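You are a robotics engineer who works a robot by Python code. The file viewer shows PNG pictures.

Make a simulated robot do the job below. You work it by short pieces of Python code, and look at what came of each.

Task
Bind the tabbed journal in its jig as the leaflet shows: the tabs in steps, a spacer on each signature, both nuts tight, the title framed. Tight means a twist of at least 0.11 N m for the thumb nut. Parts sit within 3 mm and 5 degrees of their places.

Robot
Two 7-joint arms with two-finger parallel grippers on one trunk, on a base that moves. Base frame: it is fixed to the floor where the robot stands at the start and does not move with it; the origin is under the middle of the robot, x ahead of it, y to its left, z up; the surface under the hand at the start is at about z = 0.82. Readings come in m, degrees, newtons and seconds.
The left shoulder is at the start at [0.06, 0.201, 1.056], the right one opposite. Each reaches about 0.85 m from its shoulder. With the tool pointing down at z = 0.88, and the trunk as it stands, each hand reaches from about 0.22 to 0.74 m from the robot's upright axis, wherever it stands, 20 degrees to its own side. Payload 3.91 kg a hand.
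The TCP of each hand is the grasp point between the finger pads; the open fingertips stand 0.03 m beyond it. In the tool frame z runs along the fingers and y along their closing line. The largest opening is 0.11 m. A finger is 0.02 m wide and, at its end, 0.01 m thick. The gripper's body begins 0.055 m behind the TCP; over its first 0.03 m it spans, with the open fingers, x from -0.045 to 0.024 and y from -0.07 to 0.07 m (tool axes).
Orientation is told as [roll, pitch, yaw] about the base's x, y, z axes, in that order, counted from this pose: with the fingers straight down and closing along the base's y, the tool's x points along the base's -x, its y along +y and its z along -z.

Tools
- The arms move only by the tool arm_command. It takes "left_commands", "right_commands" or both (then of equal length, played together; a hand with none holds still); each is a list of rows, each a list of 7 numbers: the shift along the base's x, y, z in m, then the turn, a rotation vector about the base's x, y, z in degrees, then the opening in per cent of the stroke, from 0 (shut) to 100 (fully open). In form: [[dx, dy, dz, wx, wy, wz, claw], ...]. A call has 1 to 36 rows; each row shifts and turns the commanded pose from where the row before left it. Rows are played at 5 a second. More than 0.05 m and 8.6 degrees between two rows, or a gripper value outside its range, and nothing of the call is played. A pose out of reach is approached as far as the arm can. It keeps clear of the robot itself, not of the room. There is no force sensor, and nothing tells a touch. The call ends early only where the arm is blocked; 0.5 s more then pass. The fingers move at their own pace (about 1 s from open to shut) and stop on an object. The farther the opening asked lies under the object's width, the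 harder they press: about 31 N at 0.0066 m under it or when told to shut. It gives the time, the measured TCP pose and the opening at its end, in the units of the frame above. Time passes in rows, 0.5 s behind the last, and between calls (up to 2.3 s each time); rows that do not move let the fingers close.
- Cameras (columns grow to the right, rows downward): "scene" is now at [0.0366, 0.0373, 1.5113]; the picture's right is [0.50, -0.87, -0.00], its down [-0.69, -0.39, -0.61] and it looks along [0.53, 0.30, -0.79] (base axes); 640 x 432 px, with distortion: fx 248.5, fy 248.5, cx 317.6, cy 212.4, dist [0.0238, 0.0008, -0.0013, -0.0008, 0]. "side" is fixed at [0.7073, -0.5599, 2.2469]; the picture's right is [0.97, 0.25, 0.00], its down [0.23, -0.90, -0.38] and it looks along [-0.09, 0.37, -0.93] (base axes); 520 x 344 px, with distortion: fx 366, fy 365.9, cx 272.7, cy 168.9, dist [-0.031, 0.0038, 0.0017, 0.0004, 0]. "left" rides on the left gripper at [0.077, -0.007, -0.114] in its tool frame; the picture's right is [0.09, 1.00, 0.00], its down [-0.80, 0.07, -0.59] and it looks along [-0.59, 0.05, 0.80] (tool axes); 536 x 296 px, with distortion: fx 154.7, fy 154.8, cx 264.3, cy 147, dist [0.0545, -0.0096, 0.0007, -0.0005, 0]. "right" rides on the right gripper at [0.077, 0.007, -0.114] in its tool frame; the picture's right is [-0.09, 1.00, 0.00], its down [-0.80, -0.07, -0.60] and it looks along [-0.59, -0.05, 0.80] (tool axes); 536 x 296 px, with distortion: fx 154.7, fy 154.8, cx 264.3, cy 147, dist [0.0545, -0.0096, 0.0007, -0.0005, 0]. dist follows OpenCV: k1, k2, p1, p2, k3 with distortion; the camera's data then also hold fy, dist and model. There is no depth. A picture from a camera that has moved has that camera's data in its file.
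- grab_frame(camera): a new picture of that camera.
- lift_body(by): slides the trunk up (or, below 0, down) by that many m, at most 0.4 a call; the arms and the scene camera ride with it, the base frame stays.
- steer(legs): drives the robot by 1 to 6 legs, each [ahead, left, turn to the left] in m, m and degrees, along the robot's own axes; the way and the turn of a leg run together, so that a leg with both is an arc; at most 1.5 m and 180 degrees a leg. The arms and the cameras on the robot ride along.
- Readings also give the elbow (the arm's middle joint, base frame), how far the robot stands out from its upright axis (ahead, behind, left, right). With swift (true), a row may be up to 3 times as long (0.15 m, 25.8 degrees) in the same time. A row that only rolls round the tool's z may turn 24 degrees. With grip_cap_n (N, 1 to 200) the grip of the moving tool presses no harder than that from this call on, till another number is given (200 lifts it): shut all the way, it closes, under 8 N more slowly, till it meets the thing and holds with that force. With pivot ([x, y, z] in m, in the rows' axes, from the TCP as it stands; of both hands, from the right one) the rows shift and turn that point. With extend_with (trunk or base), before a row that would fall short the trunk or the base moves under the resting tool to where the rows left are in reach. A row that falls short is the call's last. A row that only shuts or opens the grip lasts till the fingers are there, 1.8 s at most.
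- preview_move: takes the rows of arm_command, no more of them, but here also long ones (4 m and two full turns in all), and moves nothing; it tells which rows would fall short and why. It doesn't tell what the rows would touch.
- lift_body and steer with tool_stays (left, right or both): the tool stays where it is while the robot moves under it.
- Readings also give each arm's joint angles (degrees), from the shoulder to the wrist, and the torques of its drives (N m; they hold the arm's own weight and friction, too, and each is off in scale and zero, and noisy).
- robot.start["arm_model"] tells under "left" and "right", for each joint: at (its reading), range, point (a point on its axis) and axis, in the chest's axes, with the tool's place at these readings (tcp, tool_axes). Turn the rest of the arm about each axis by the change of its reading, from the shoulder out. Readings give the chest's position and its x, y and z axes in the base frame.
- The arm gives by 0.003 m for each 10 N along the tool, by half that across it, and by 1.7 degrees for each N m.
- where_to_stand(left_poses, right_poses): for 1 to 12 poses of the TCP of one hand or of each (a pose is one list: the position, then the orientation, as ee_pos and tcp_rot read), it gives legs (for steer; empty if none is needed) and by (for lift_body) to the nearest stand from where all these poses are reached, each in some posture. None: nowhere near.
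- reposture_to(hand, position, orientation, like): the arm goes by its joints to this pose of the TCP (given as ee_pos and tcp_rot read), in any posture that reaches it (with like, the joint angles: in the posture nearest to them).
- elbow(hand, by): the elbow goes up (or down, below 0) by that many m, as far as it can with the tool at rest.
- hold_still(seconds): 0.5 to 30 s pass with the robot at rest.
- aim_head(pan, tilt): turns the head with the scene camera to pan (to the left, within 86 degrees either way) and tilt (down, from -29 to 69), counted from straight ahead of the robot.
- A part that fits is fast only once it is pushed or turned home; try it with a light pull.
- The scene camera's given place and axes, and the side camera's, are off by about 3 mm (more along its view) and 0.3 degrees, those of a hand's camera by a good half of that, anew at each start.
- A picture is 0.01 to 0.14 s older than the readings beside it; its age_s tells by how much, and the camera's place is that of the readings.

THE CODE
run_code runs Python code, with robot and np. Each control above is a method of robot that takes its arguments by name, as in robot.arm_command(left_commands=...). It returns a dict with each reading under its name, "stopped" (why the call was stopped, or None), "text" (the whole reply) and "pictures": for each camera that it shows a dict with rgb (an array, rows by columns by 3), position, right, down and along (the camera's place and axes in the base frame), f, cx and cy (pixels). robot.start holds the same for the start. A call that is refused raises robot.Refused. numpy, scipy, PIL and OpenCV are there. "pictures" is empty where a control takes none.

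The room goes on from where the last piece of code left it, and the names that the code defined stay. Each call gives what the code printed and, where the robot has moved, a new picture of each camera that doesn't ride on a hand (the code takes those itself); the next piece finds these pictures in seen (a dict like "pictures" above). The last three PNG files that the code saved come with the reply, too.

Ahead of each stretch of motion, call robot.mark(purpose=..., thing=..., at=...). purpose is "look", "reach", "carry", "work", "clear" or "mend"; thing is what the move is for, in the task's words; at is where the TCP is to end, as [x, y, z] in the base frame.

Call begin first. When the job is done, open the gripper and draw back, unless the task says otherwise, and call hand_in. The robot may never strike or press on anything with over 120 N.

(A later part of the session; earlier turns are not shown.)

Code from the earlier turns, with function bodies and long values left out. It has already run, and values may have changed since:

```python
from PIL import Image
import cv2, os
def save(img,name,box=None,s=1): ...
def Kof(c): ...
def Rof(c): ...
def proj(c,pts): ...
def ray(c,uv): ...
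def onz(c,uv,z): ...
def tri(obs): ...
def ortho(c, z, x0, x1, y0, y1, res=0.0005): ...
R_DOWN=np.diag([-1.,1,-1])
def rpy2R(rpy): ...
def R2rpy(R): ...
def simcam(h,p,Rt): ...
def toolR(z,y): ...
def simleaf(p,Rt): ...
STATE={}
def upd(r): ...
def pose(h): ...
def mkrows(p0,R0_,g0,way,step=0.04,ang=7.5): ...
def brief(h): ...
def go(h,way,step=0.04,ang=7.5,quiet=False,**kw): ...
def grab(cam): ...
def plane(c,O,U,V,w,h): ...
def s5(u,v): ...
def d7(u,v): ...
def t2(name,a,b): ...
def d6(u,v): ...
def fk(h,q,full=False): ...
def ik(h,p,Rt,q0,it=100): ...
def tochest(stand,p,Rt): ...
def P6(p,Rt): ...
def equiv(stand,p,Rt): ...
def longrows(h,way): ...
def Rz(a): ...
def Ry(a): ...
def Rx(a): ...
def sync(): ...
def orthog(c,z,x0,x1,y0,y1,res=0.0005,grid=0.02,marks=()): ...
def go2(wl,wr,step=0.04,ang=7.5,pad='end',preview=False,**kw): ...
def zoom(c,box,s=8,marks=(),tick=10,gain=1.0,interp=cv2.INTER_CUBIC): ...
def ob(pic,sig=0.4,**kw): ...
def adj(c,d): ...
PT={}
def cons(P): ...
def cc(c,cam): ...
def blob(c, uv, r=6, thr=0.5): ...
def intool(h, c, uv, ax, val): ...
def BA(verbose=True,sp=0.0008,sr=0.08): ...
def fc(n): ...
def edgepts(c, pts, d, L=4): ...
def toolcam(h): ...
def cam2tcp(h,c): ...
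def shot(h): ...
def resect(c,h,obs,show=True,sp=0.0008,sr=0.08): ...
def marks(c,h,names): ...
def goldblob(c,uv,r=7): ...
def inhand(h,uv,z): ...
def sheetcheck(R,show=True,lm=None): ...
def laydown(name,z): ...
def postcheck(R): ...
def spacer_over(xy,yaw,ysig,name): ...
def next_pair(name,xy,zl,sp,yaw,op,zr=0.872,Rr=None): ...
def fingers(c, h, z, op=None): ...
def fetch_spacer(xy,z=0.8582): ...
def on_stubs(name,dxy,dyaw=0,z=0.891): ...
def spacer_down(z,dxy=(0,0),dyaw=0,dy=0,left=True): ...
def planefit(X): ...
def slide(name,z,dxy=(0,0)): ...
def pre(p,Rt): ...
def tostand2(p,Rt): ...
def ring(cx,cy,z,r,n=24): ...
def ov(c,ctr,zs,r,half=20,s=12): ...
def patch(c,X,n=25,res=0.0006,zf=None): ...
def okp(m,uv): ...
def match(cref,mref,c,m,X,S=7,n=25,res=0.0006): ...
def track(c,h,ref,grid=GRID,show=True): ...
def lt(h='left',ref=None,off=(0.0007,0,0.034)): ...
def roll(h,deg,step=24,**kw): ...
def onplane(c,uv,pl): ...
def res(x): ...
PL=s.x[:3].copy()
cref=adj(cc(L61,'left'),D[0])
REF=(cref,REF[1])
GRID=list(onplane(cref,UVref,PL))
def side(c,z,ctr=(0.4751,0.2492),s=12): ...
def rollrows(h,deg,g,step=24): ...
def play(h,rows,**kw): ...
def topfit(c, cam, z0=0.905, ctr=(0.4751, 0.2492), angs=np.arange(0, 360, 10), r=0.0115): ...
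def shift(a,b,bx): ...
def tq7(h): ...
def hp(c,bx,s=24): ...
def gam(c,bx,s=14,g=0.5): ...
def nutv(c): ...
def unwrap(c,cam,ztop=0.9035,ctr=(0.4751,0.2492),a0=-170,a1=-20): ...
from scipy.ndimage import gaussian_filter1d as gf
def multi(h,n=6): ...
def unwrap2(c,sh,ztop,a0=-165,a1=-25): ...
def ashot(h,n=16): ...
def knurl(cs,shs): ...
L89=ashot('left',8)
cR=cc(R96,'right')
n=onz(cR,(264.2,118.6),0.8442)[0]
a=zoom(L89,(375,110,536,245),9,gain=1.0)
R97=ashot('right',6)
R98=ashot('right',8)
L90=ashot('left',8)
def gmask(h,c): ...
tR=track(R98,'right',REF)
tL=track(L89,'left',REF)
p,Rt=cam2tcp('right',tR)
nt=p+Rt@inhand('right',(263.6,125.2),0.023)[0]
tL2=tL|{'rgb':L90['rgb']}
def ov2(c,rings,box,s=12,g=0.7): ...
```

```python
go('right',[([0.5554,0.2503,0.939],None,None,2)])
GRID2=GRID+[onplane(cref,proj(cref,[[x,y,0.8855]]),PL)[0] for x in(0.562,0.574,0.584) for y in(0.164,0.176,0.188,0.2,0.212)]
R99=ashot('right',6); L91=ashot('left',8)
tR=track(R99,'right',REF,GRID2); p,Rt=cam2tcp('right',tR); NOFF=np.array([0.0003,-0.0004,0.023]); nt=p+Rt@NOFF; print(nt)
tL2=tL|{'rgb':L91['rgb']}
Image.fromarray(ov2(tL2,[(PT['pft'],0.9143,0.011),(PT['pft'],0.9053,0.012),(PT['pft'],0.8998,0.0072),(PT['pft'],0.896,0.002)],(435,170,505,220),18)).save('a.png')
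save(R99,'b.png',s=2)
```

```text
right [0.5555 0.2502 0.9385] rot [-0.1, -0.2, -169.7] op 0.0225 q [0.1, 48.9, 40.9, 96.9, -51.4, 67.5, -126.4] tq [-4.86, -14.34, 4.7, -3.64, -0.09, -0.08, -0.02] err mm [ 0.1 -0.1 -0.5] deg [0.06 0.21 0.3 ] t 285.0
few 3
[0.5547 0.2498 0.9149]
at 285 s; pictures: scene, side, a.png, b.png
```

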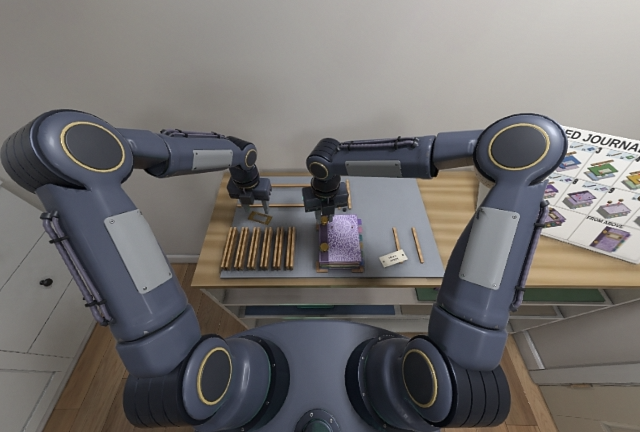

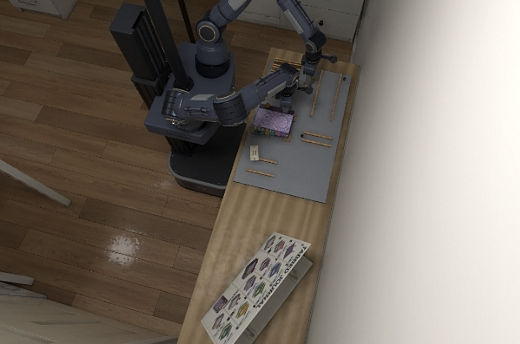

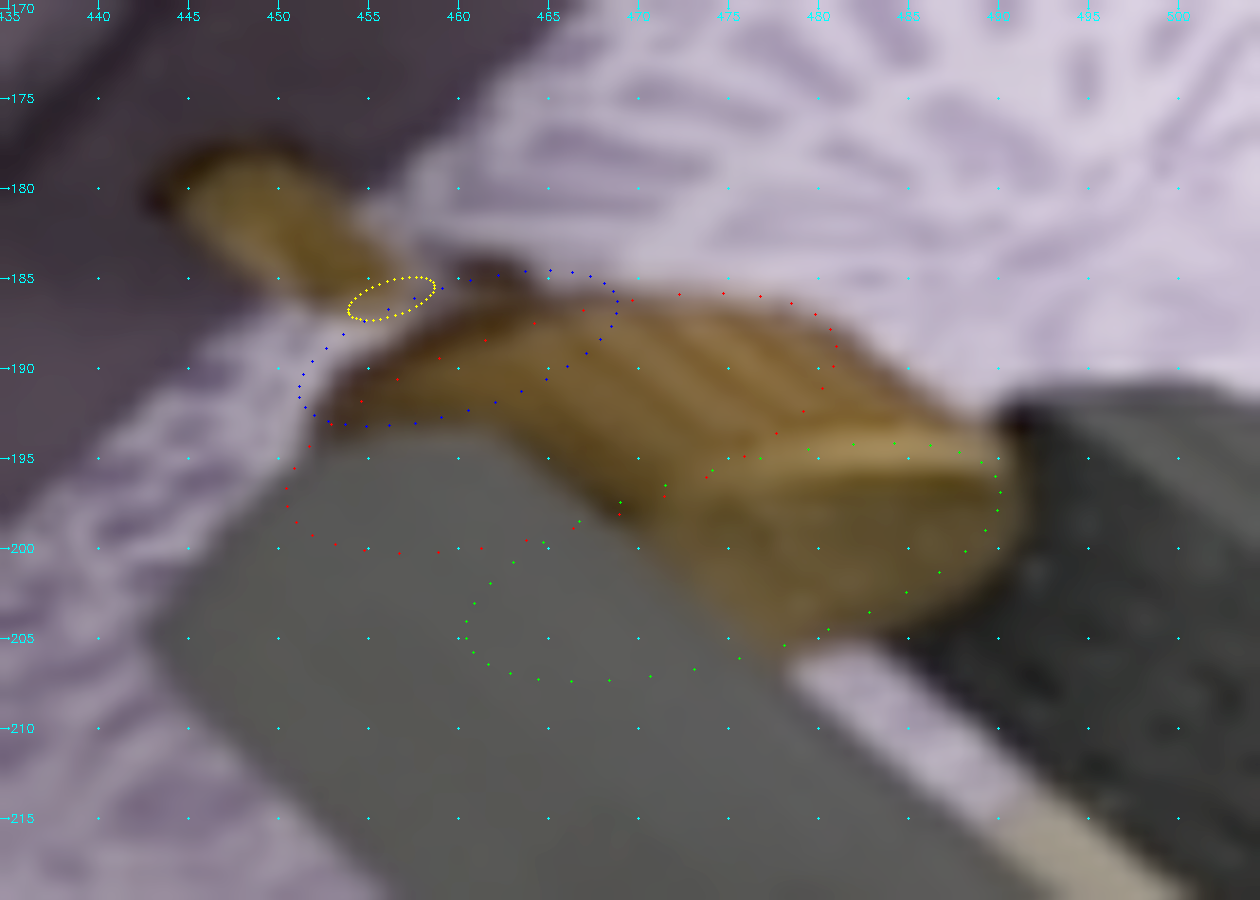

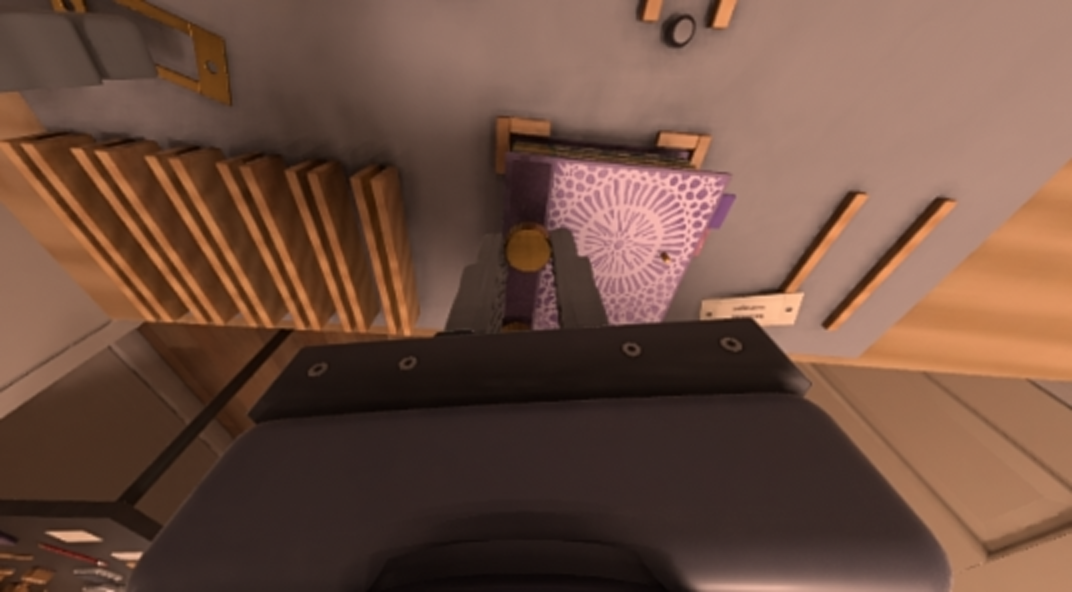

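```python
t98=track(R98,'right',REF,show=False)
GRID3=[np.array([x,y,PL[0]+PL[1]*(x-0.515)+PL[2]*(y-0.225)]) for x in np.arange(0.50,0.586,0.0085) for y in np.arange(0.156,0.234,0.0085) if min(np.hypot(x-0.545,y-0.2256),np.hypot(x-0.5455,y-0.1654))>0.011]
m98=gmask('right',R98); REF2=(t98,m98)
t99=track(R99,'right',REF2,GRID3); p,Rt=cam2tcp('right',t99); print('nut',p+Rt@NOFF)
tLb=track(L89,'left',REF2,GRID3)
```

```text
track 43 rms 0.04 [0.5551 0.248  0.9375] [  -0.02   -0.08 -169.52]
nut [0.5553 0.2485 0.9145]
track 22 rms 0.14 [0.6176 0.458  0.8997] [ -0.19  -0.06 174.92]
at 285 s; pictures: none, as the robot has not moved
```

```python
def rt(show=True):
    c=ashot('right',3); t=track(c,'right',REF2,GRID3); return c,t
robot.mark(purpose="work",thing="second thumb nut",at=[0.5554,0.2487,0.926])
go('right',[([0.5555,0.2504,0.9292],None,None,3)])
R100,t100=rt(); L92=ashot('left',8)
def lside(c,ztop,box=(438,170,494,212),s=16):
    return ov2(tL|{'rgb':c['rgb']},[(PT['pft'],ztop,0.011),(PT['pft'],ztop-0.009,0.012),(PT['pft'],ztop-0.0145,0.0072)],box,s)
Image.fromarray(lside(L92,0.9063)).save('a.png')
```

```text
right [0.5552 0.2499 0.9301] rot [-0.1, -0.2, -169.7] op 0.0225 q [0.2, 49.8, 40.2, 97.2, -52.3, 66.4, -126.0] tq [-4.63, -14.38, 4.6, -3.65, -0.16, -0.22, 0.01] err mm [-0.3 -0.5  0.9] deg [0.06 0.21 0.3 ] t 285.9
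track 41 rms 0.04 [0.555  0.2484 0.9288] [  -0.13   -0.08 -169.39]
at 286 s; pictures: scene, side, a.png
```

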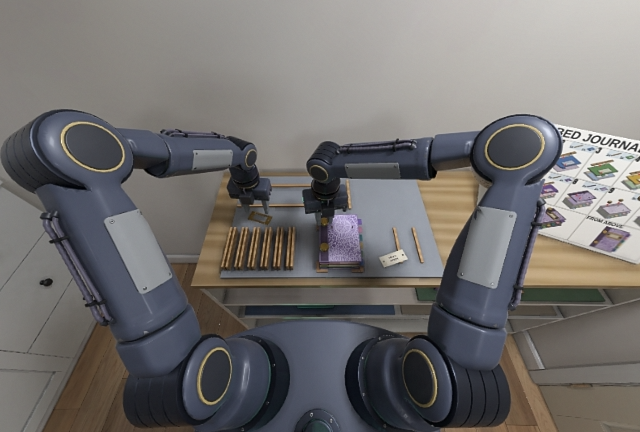

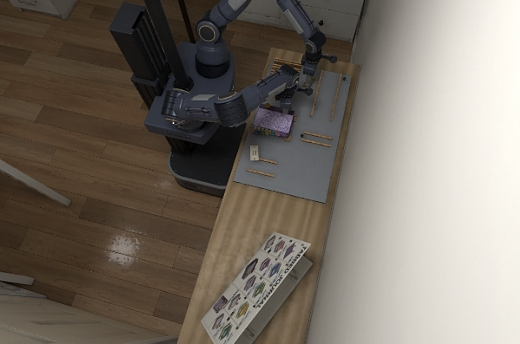

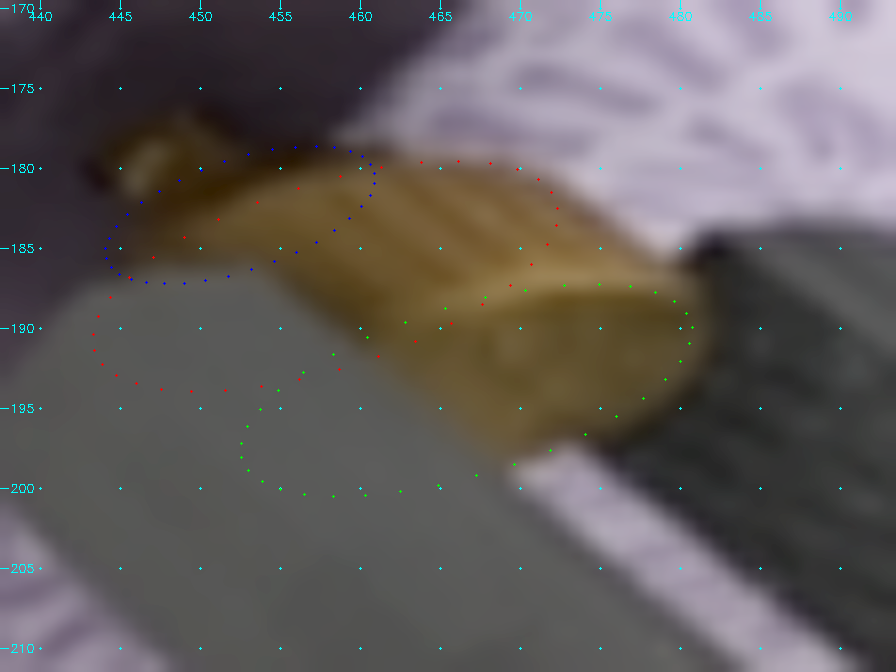

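```python
print(robot.preview_move(right_commands=[[0,0,0,0,0,-24,0]]*14)['text'])
play('right',[[0,0,-0.0008,0,0,0,0]]+rollrows('right',-336,0),grip_cap_n=24)
R101,t101=rt(); L93=ashot('left',8)
print(STATE["right joints allow a turn about the tool's z of"])
Image.fromarray(np.hstack([lside(L92,0.9063,s=13),lside(L93,0.9063,s=13)])).save('a.png')
Image.fromarray(np.hstack([zoom(c,(246,105,282,141),14,gain=1.4,tick=5) for c in(R100,R101)])).save('b.png')
```

```text
every row is in reach
right [0.5541 0.2497 0.9285] rot [0.0, 0.0, -146.3] op 0.0225 q [-53.4, 48.8, -37.5, 97.4, 11.9, 49.9, 162.1] tq [-3.65, -12.15, -1.24, -4.52, -0.05, -0.06, 0.0] err mm [-1.4 -0.7  0.1] deg [ 0.   0.  -0.3] t 289.4
track 20 rms 0.09 [0.5557 0.2488 0.9277] [  -0.16    0.09 -145.84]
[50.0, -360.0]
at 289 s; pictures: scene, side, a.png, b.png
```

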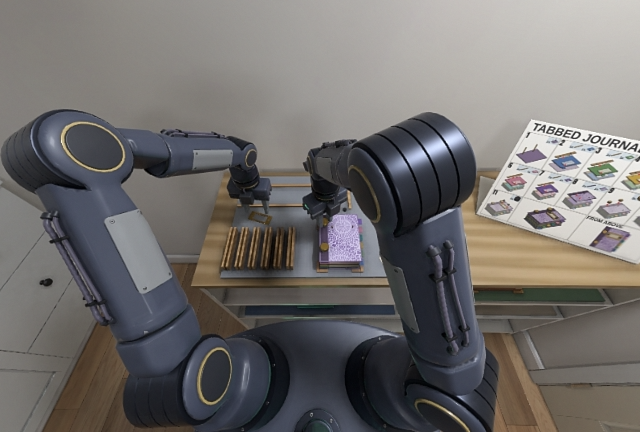

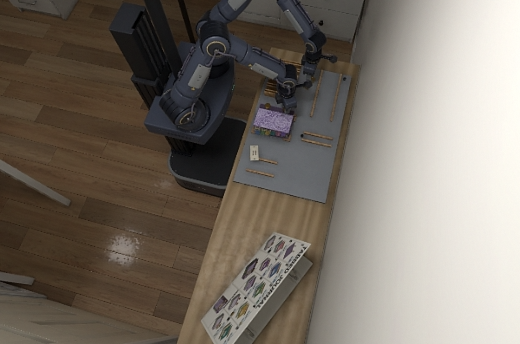

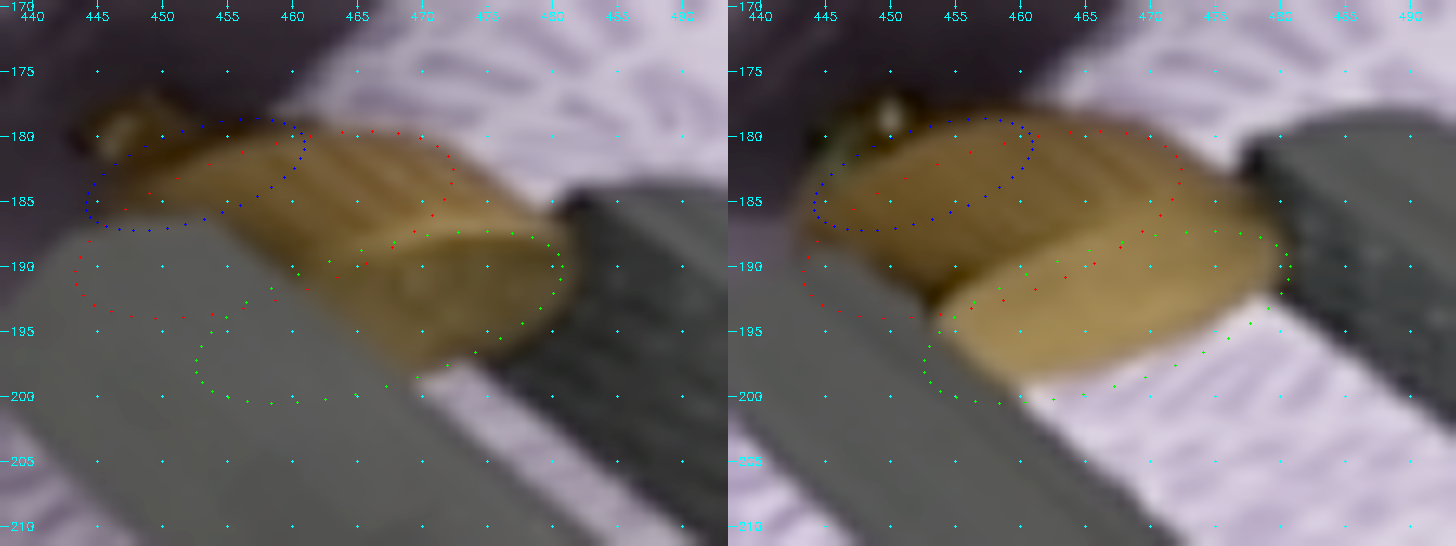

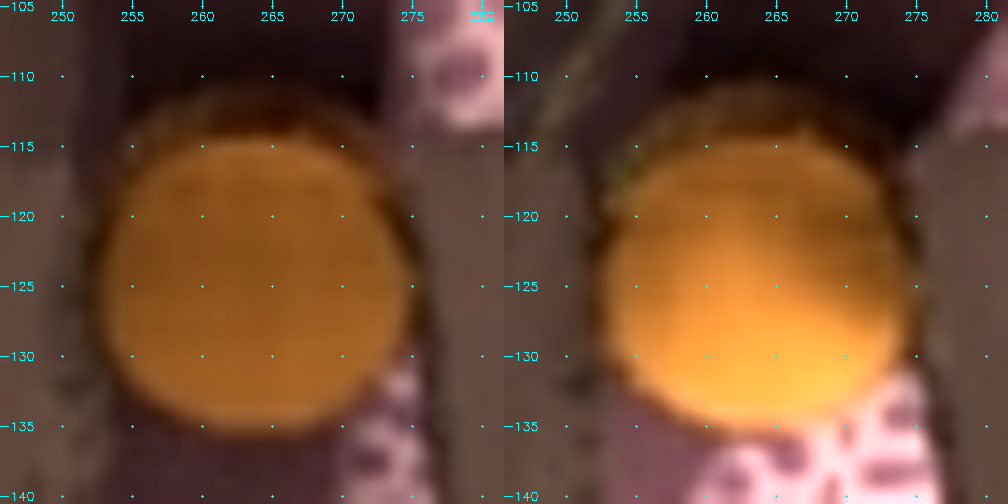

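```python
def cycle(push,deg=336):
    play('right',[[0,0,0,0,0,0,28]]+rollrows('right',deg,28))
    a=ashot('left',8); c,t=rt()
    play('right',[[0,0,0,0,0,0,0]]+([[0,0,-push,0,0,0,0]] if push else [])+rollrows('right',-deg,0))
    b=ashot('left',8); c2_,t2=rt()
    return a,b,c,c2_
a2,b2,c2a,c2b=cycle(0.0012)
print('nut',shift(L93,b2,(456,183,478,199)),'cover',shift(L93,b2,(485,158,515,178)))
Image.fromarray(np.hstack([lside(a2,0.905,s=13),lside(b2,0.904,s=13)])).save('a.png')
Image.fromarray(np.hstack([zoom(c,(246,105,282,141),14,gain=1.4,tick=5) for c in(c2a,c2b)])).save('b.png')
```

```text
right [0.5543 0.2484 0.9283] rot [-0.1, -0.2, -169.6] op 0.0311 q [-0.5, 49.3, 38.8, 97.3, -51.3, 65.5, -126.8] tq [-5.44, -14.0, 4.65, -4.3, -0.02, 0.13, 0.07] err mm [-1.2 -2.  -0.1] deg [0.06 0.21 0.4 ] t 293.3
track 36 rms 0.05 [0.5552 0.2474 0.9267] [  -0.11   -0.07 -169.53]
right [0.5549 0.2494 0.9261] rot [-0.2, -0.1, -146.2] op 0.023 q [-53.8, 49.2, -38.4, 97.4, 13.2, 50.1, 160.9] tq [-4.37, -11.45, -1.35, -5.04, -0.04, 0.04, 0.04] err mm [-0.6 -1.  -1.1] deg [ 0.11  0.19 -0.2 ] t 297.8
track 20 rms 0.09 [0.5558 0.2487 0.9262] [  -0.32    0.02 -145.73]
nut (array([-1.21, -1.12], dtype=float32), 0.98) cover (array([-0.16, -0.59], dtype=float32), 0.847)
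at 298 s; pictures: scene, side, a.png, b.png
```

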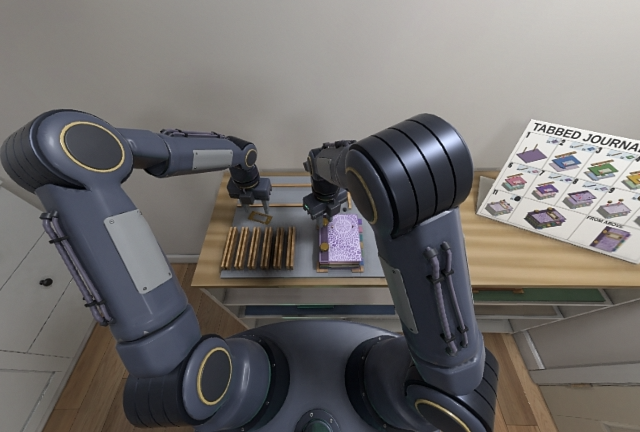

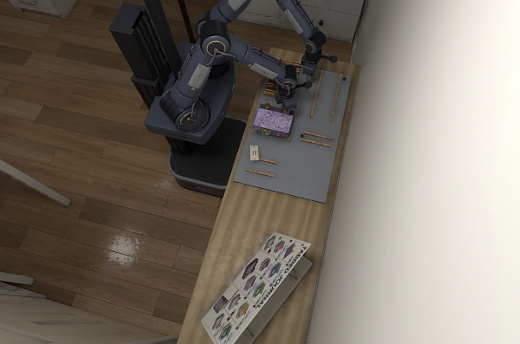

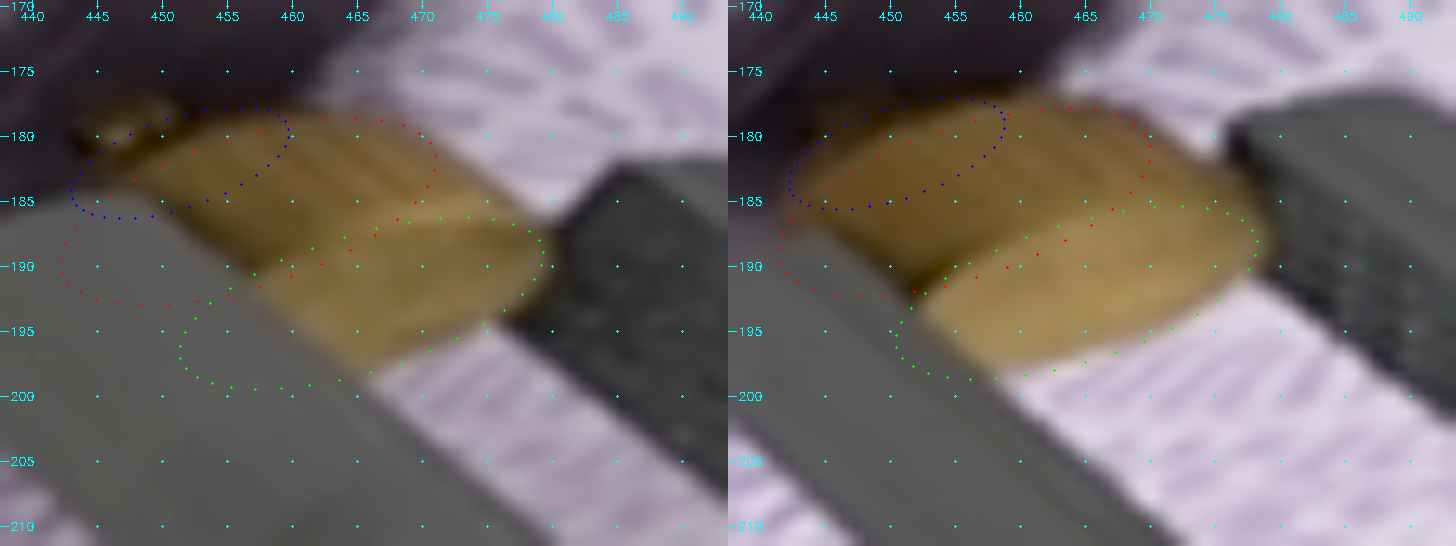

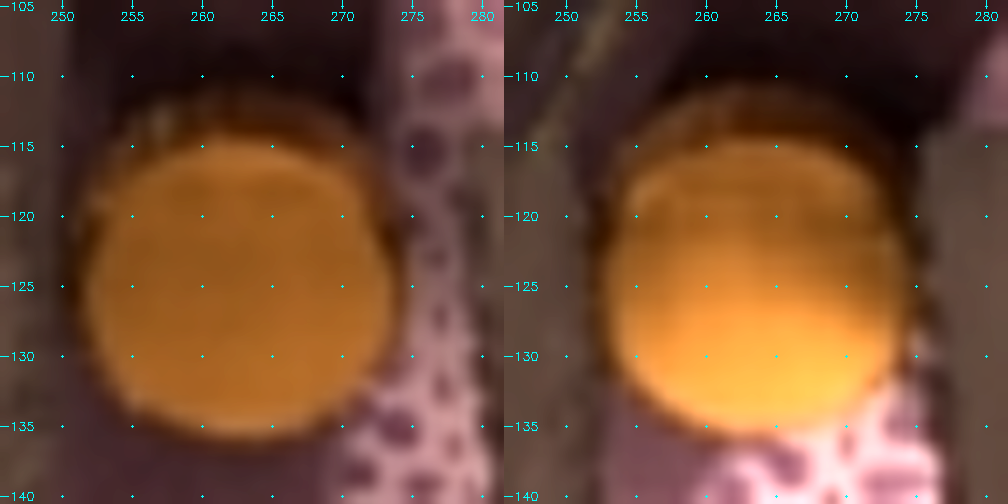

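```python
a3,b3,c3a,c3b=cycle(0.0010)
print('nut',shift(b2,b3,(456,183,478,199)),'cover',shift(b2,b3,(485,156,515,172)),shift(b2,b3,(410,135,470,158)))
Image.fromarray(np.hstack([lside(a3,0.904,s=13),lside(b3,0.903,s=13)])).save('a.png')
Image.fromarray(np.hstack([zoom(c,(246,105,282,141),14,gain=1.4,tick=5) for c in(c3a,c3b)])).save('b.png')
```

```text
right [0.5558 0.2482 0.9265] rot [0.2, -0.2, -169.7] op 0.0308 q [-1.7, 48.7, 36.8, 97.5, -50.4, 64.4, -127.2] tq [-5.28, -14.14, 4.78, -4.16, 0.01, 0.01, -0.01] err mm [ 0.3 -2.2 -0.7] deg [-0.23  0.16  0.3 ] t 301.4
track 36 rms 0.06 [0.5549 0.2475 0.9247] [   0.26    0.02 -170.24]
right [0.5555 0.2492 0.9266] rot [-0.3, -0.1, -146.0] op 0.0231 q [-54.6, 49.9, -39.7, 97.5, 14.8, 50.0, 159.6] tq [-3.45, -12.04, -1.18, -4.53, -0.22, 0.03, -0.06] err mm [ 0.  -1.2  0.4] deg [ 0.19  0.25 -0.  ] t 306.0
track 21 rms 0.05 [0.5554 0.2486 0.925 ] [  -0.29    0.02 -145.86]
nut (array([-0.7 , -0.64], dtype=float32), 0.987) cover (array([0.13, 0.19], dtype=float32), 0.992) (array([0.1 , 0.11], dtype=float32), 0.967)
at 306 s; pictures: scene, side, a.png, b.png
```

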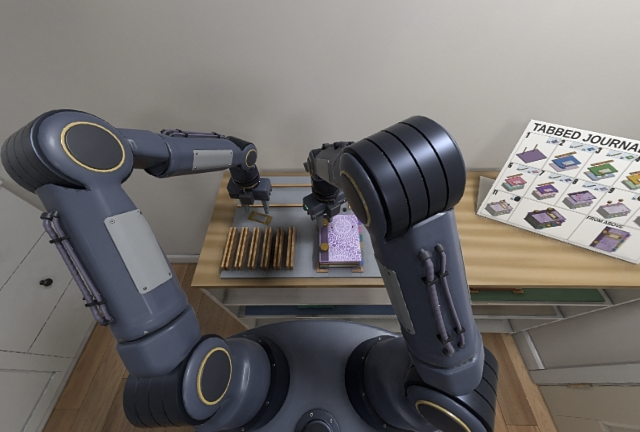

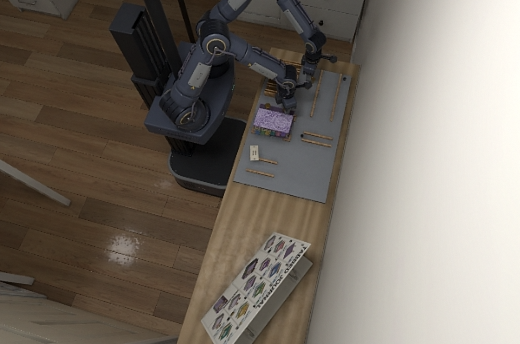

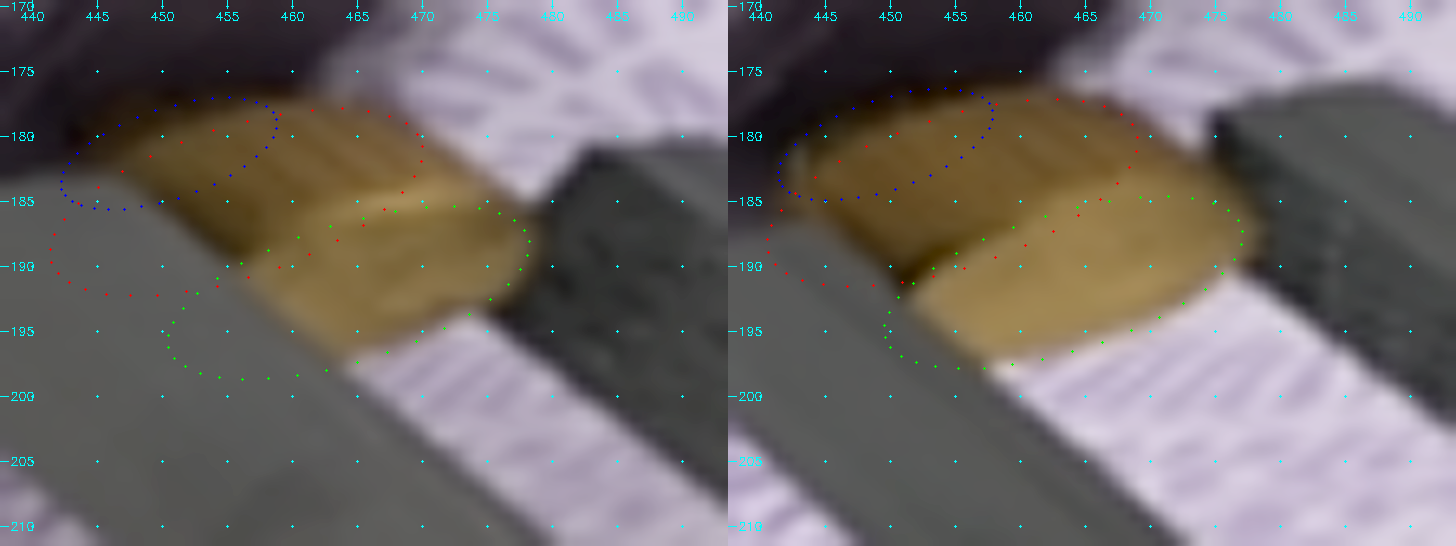

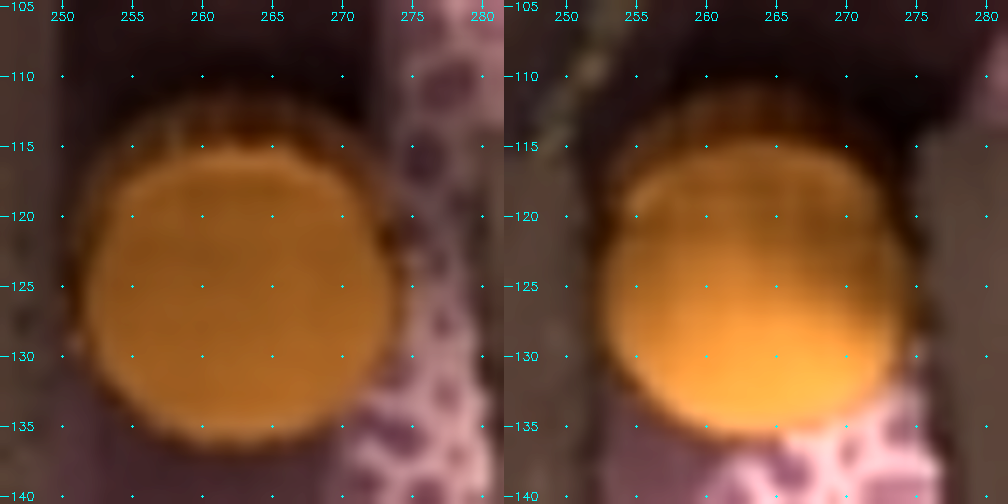

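```python
a4,b4,c4a,c4b=cycle(0.0008)
print('nut',shift(b3,b4,(455,182,477,198)),'cover',shift(b3,b4,(485,156,515,172)),shift(b3,b4,(410,135,470,158)))
Image.fromarray(np.hstack([lside(a4,0.903,s=13),lside(b4,0.902,s=13)])).save('a.png')
Image.fromarray(np.hstack([zoom(c,(246,105,282,141),14,gain=1.4,tick=5) for c in(c4a,c4b)])).save('b.png')
```

```text
right [0.5558 0.2492 0.9269] rot [0.0, -0.3, -170.0] op 0.031 q [-0.8, 49.5, 38.2, 97.3, -51.3, 65.0, -126.5] tq [-5.34, -13.87, 4.88, -3.62, -0.04, -0.02, 0.05] err mm [ 0.3 -1.2  0.7] deg [-0.05  0.3  -0.  ] t 310.2
track 34 rms 0.06 [0.5554 0.2484 0.9255] [  -0.24   -0.15 -169.5 ]
right [0.5548 0.2506 0.9241] rot [0.1, -0.1, -146.0] op 0.0234 q [-55.0, 50.3, -40.0, 97.6, 15.0, 49.7, 159.6] tq [-4.0, -13.34, -1.24, -5.21, -0.29, 0.2, -0.04] err mm [-0.7  0.2 -1.3] deg [-0.14  0.03  0.  ] t 315.0
track 20 rms 0.05 [0.5554 0.249  0.9235] [   0.14   -0.02 -145.85]
nut (array([-1.  , -0.64], dtype=float32), 0.988) cover (array([0.04, 0.06], dtype=float32), 0.945) (array([0.1 , 0.06], dtype=float32), 0.975)
at 315 s; pictures: scene, side, a.png, b.png
```

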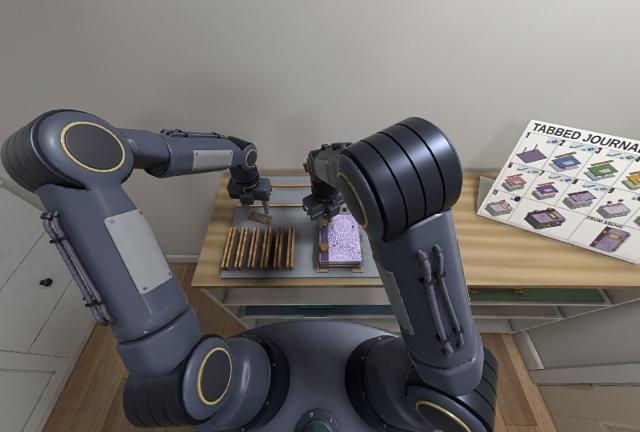

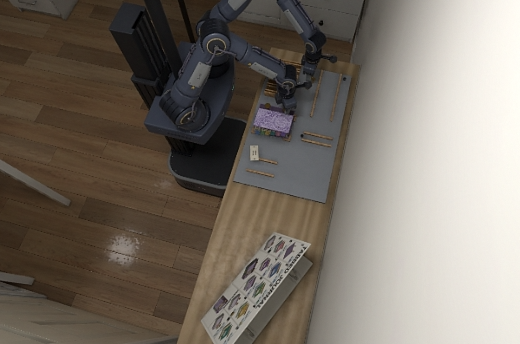

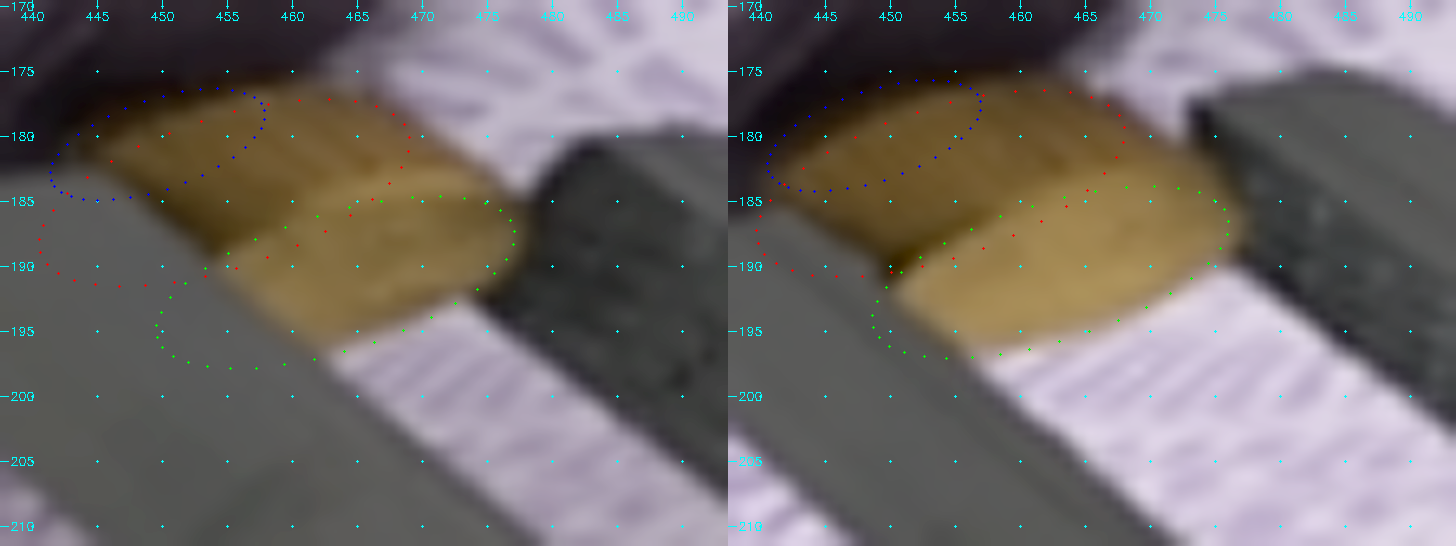

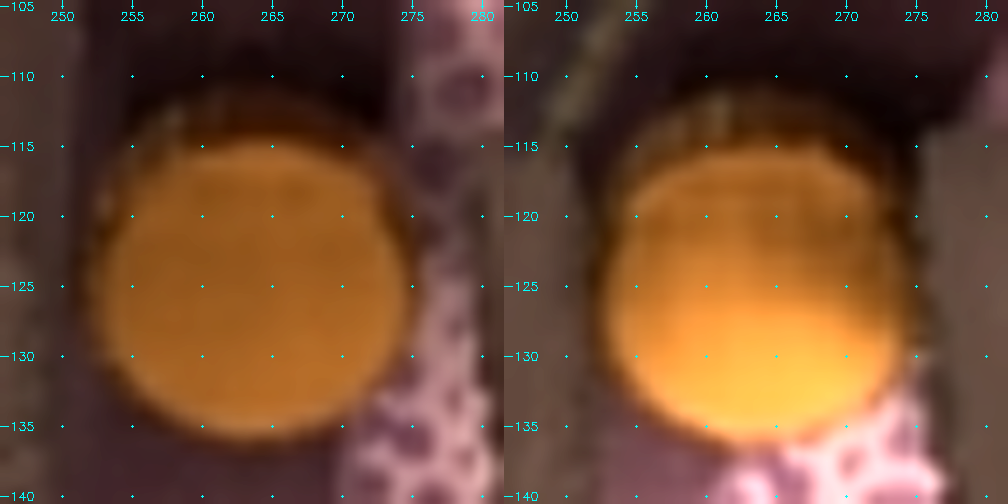

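```python
def knurlL(cs,ztop=0.902,a0=-60,a1=90,shs=None):
    out=[]; A=np.arange(a0,a1,0.25); Z=np.linspace(ztop-0.008,ztop-0.002,26)
    P=np.array([[0.5551+0.012*np.cos(np.radians(a)),0.249+0.012*np.sin(np.radians(a)),z] for z in Z for a in A])
    for i,c in enumerate(cs):
        uv=(proj(tL,P)+(shs[i] if shs else 0)).astype(np.float32); u=cv2.remap(c['f32'].mean(2),uv[:,0].reshape(len(Z),-1),uv[:,1].reshape(len(Z),-1),cv2.INTER_LANCZOS4)
        h=u/gf(u,16,axis=1)-1; pr=h.mean(0)
        im=np.vstack([np.clip(128+h*1500,0,255).repeat(3,0),np.clip(128+pr*2500,0,255)[None].repeat(40,0),np.zeros((4,len(A)))]).astype(np.uint8); out.append(cv2.cvtColor(cv2.resize(im,None,fx=2.5,fy=1),cv2.COLOR_GRAY2RGB))
    im=np.vstack(out)
    for a in range(a0,a1,10): cv2.putText(im,str(a),(int((a-a0)*10),im.shape[0]-8),0,0.45,(0,255,255),1); cv2.line(im,(int((a-a0)*10),im.shape[0]-30),(int((a-a0)*10),im.shape[0]),(0,255,255),1)
    return im
play('right',[[0,0,0,0,0,0,28]]+rollrows('right',336,28))
a5=ashot('left',8)
play('right',[[0,0,0,0,0,0,0]]+rollrows('right',-324,0))
b5=ashot('left',16); r5=ashot('right',8)
play('right',[[0,0,0,0,0,-3.5,0]]*2)
d5=ashot('left',16); r6=ashot('right',8)
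print('nut',shift(b4,d5,(455,182,477,198)),shift(b5,d5,(455,182,477,198)),'cover',shift(b4,d5,(485,156,515,172)),shift(b4,d5,(410,135,470,158)))
Image.fromarray(knurlL([b4,b5,d5],a0=-20,a1=130)).save('a.png')
Image.fromarray(np.hstack([lside(b5,0.9015,s=13),lside(d5,0.9015,s=13)])).save('b.png')
Image.fromarray(np.hstack([hp(c,(250,105,277,132),20) for c in(r5,r6)])).save('c.png')
```

```text
right [0.555  0.2498 0.9247] rot [0.1, -0.2, -169.7] op 0.0312 q [-1.4, 49.3, 37.3, 97.3, -50.8, 64.6, -127.1] tq [-5.73, -13.93, 4.33, -4.09, 0.04, 0.07, 0.07] err mm [-0.5 -0.6 -0.7] deg [-0.13  0.18  0.3 ] t 318.9
right [0.5546 0.2495 0.9248] rot [0.0, 0.0, -133.9] op 0.0233 q [-53.4, 49.3, -37.7, 97.6, 12.5, 49.3, 149.3] tq [-3.93, -12.51, -0.82, -5.17, 0.05, 0.17, 0.1] err mm [-0.9 -0.9 -0.6] deg [0.  0.  0.1] t 323.2
right [0.5545 0.2496 0.9249] rot [-0.1, -0.3, -140.5] op 0.0228 q [-54.3, 50.1, -39.3, 97.3, 14.3, 50.0, 154.6] tq [-5.21, -12.47, -1.03, -5.63, 0.22, 0.04, 0.14] err mm [-1.  -0.8 -0.5] deg [-0.11  0.3   0.5 ] t 324.2
nut (array([-0.29, -0.33], dtype=float32), 0.98) (array([-0.3 , -0.03], dtype=float32), 0.981) cover (array([-0.29,  0.01], dtype=float32), 0.984) (array([-0.22, -0.02], dtype=float32), 0.984)
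at 324 s; pictures: scene, side, a.png, b.png, c.png
```

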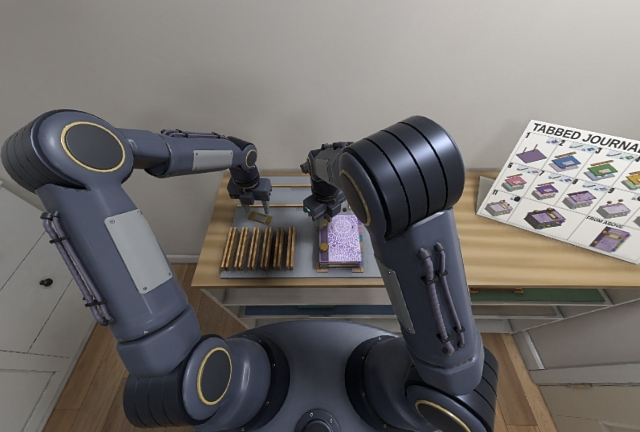

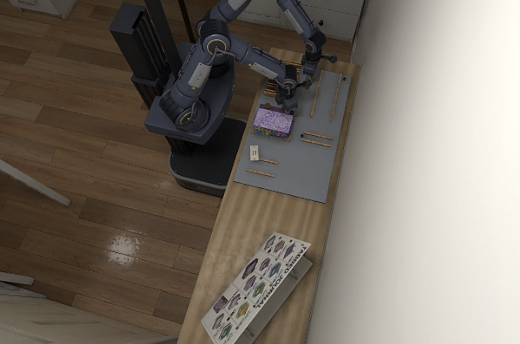

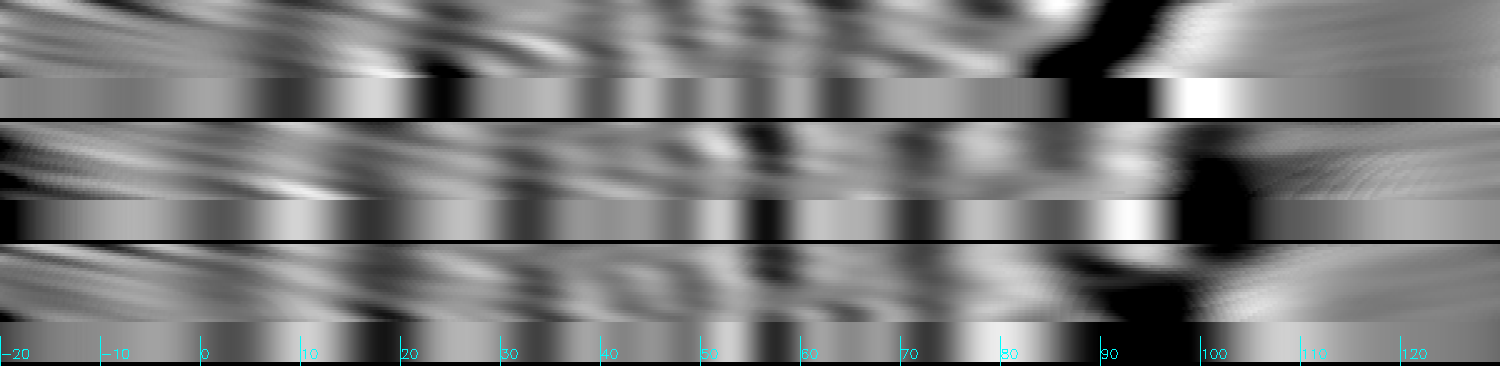

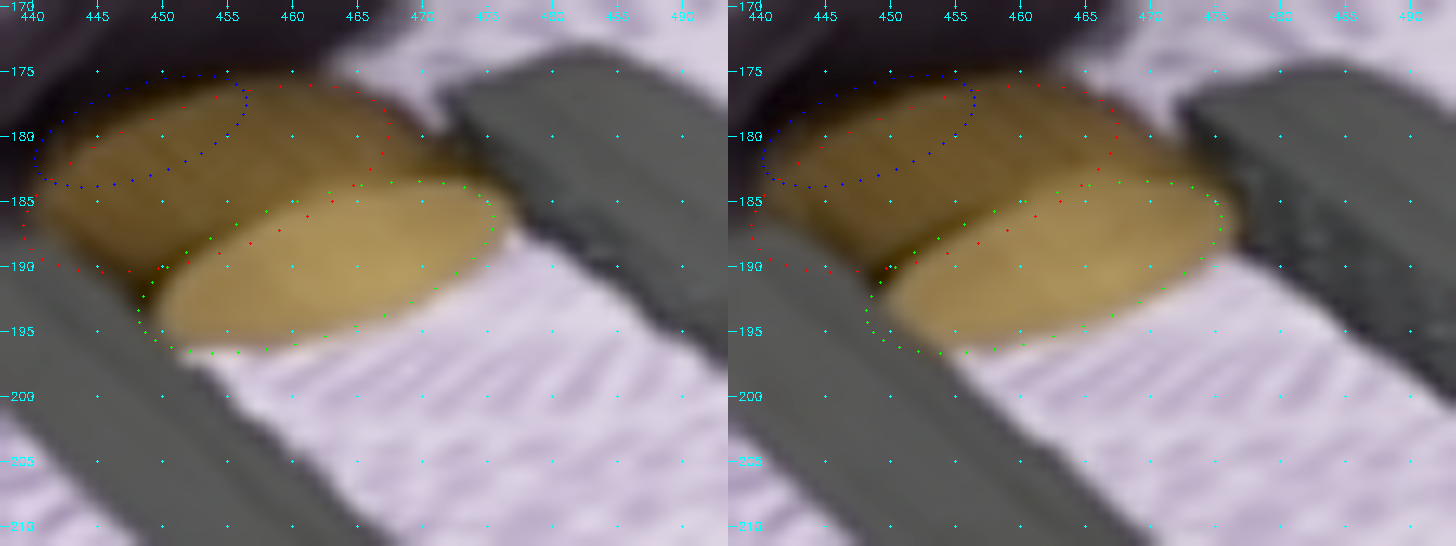

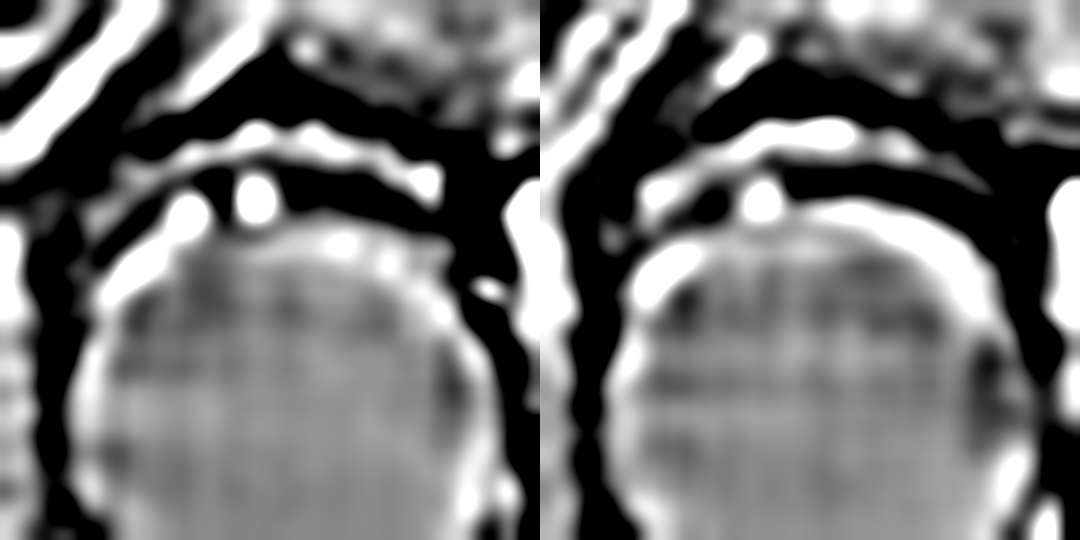

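```python
robot.mark(purpose="clear",thing="second thumb nut",at=[0.555,0.249,0.942])
play('right',[[0,0,0,0,0,0,29]])
robot.mark(purpose="reach",thing="first thumb nut",at=[0.4751,0.2492,0.9235])
go('right',[([0.553,0.2504,0.944],Rz(-134)@R_DOWN,30),([0.4757,0.2507,0.943],Rz(-60)@R_DOWN,31)])
R102=ashot('right',8); cR=cc(R102,'right'); L94=ashot('left',12)
Image.fromarray(ov(cR,PT['pnt'],(0.902,0.893),0.012,half=20,s=18)).save('a.png'); save(R102,'b.png',s=2)
Image.fromarray(ov2(tL|{'rgb':L94['rgb']},[(PT['pft'],0.902,0.011),(PT['pft'],0.893,0.012),(PT['pft'],0.8865,0.0072)],(400,160,500,240),12)).save('c.png')
```

```text
right [0.5554 0.2489 0.9258] rot [-0.1, -0.5, -141.1] op 0.0319 q [-54.4, 50.1, -39.4, 97.3, 14.3, 50.1, 155.0] tq [-4.45, -12.48, -1.22, -5.19, 0.08, 0.04, 0.03] err mm [-0.1 -1.5  0.4] deg [-0.24  0.45 -0.1 ] t 325.0
right [0.4763 0.2485 0.943 ] rot [-0.2, -0.1, -59.7] op 0.0339 q [-50.8, 35.4, -21.6, 112.0, -6.5, 45.6, 96.3] tq [-3.38, -9.47, 0.57, -5.15, 0.12, 0.12, 0.05] err mm [ 0.6 -2.2  0. ] deg [-0.19  0.12  0.3 ] t 327.8
at 328 s; pictures: scene, side, a.png, b.png, c.png
```

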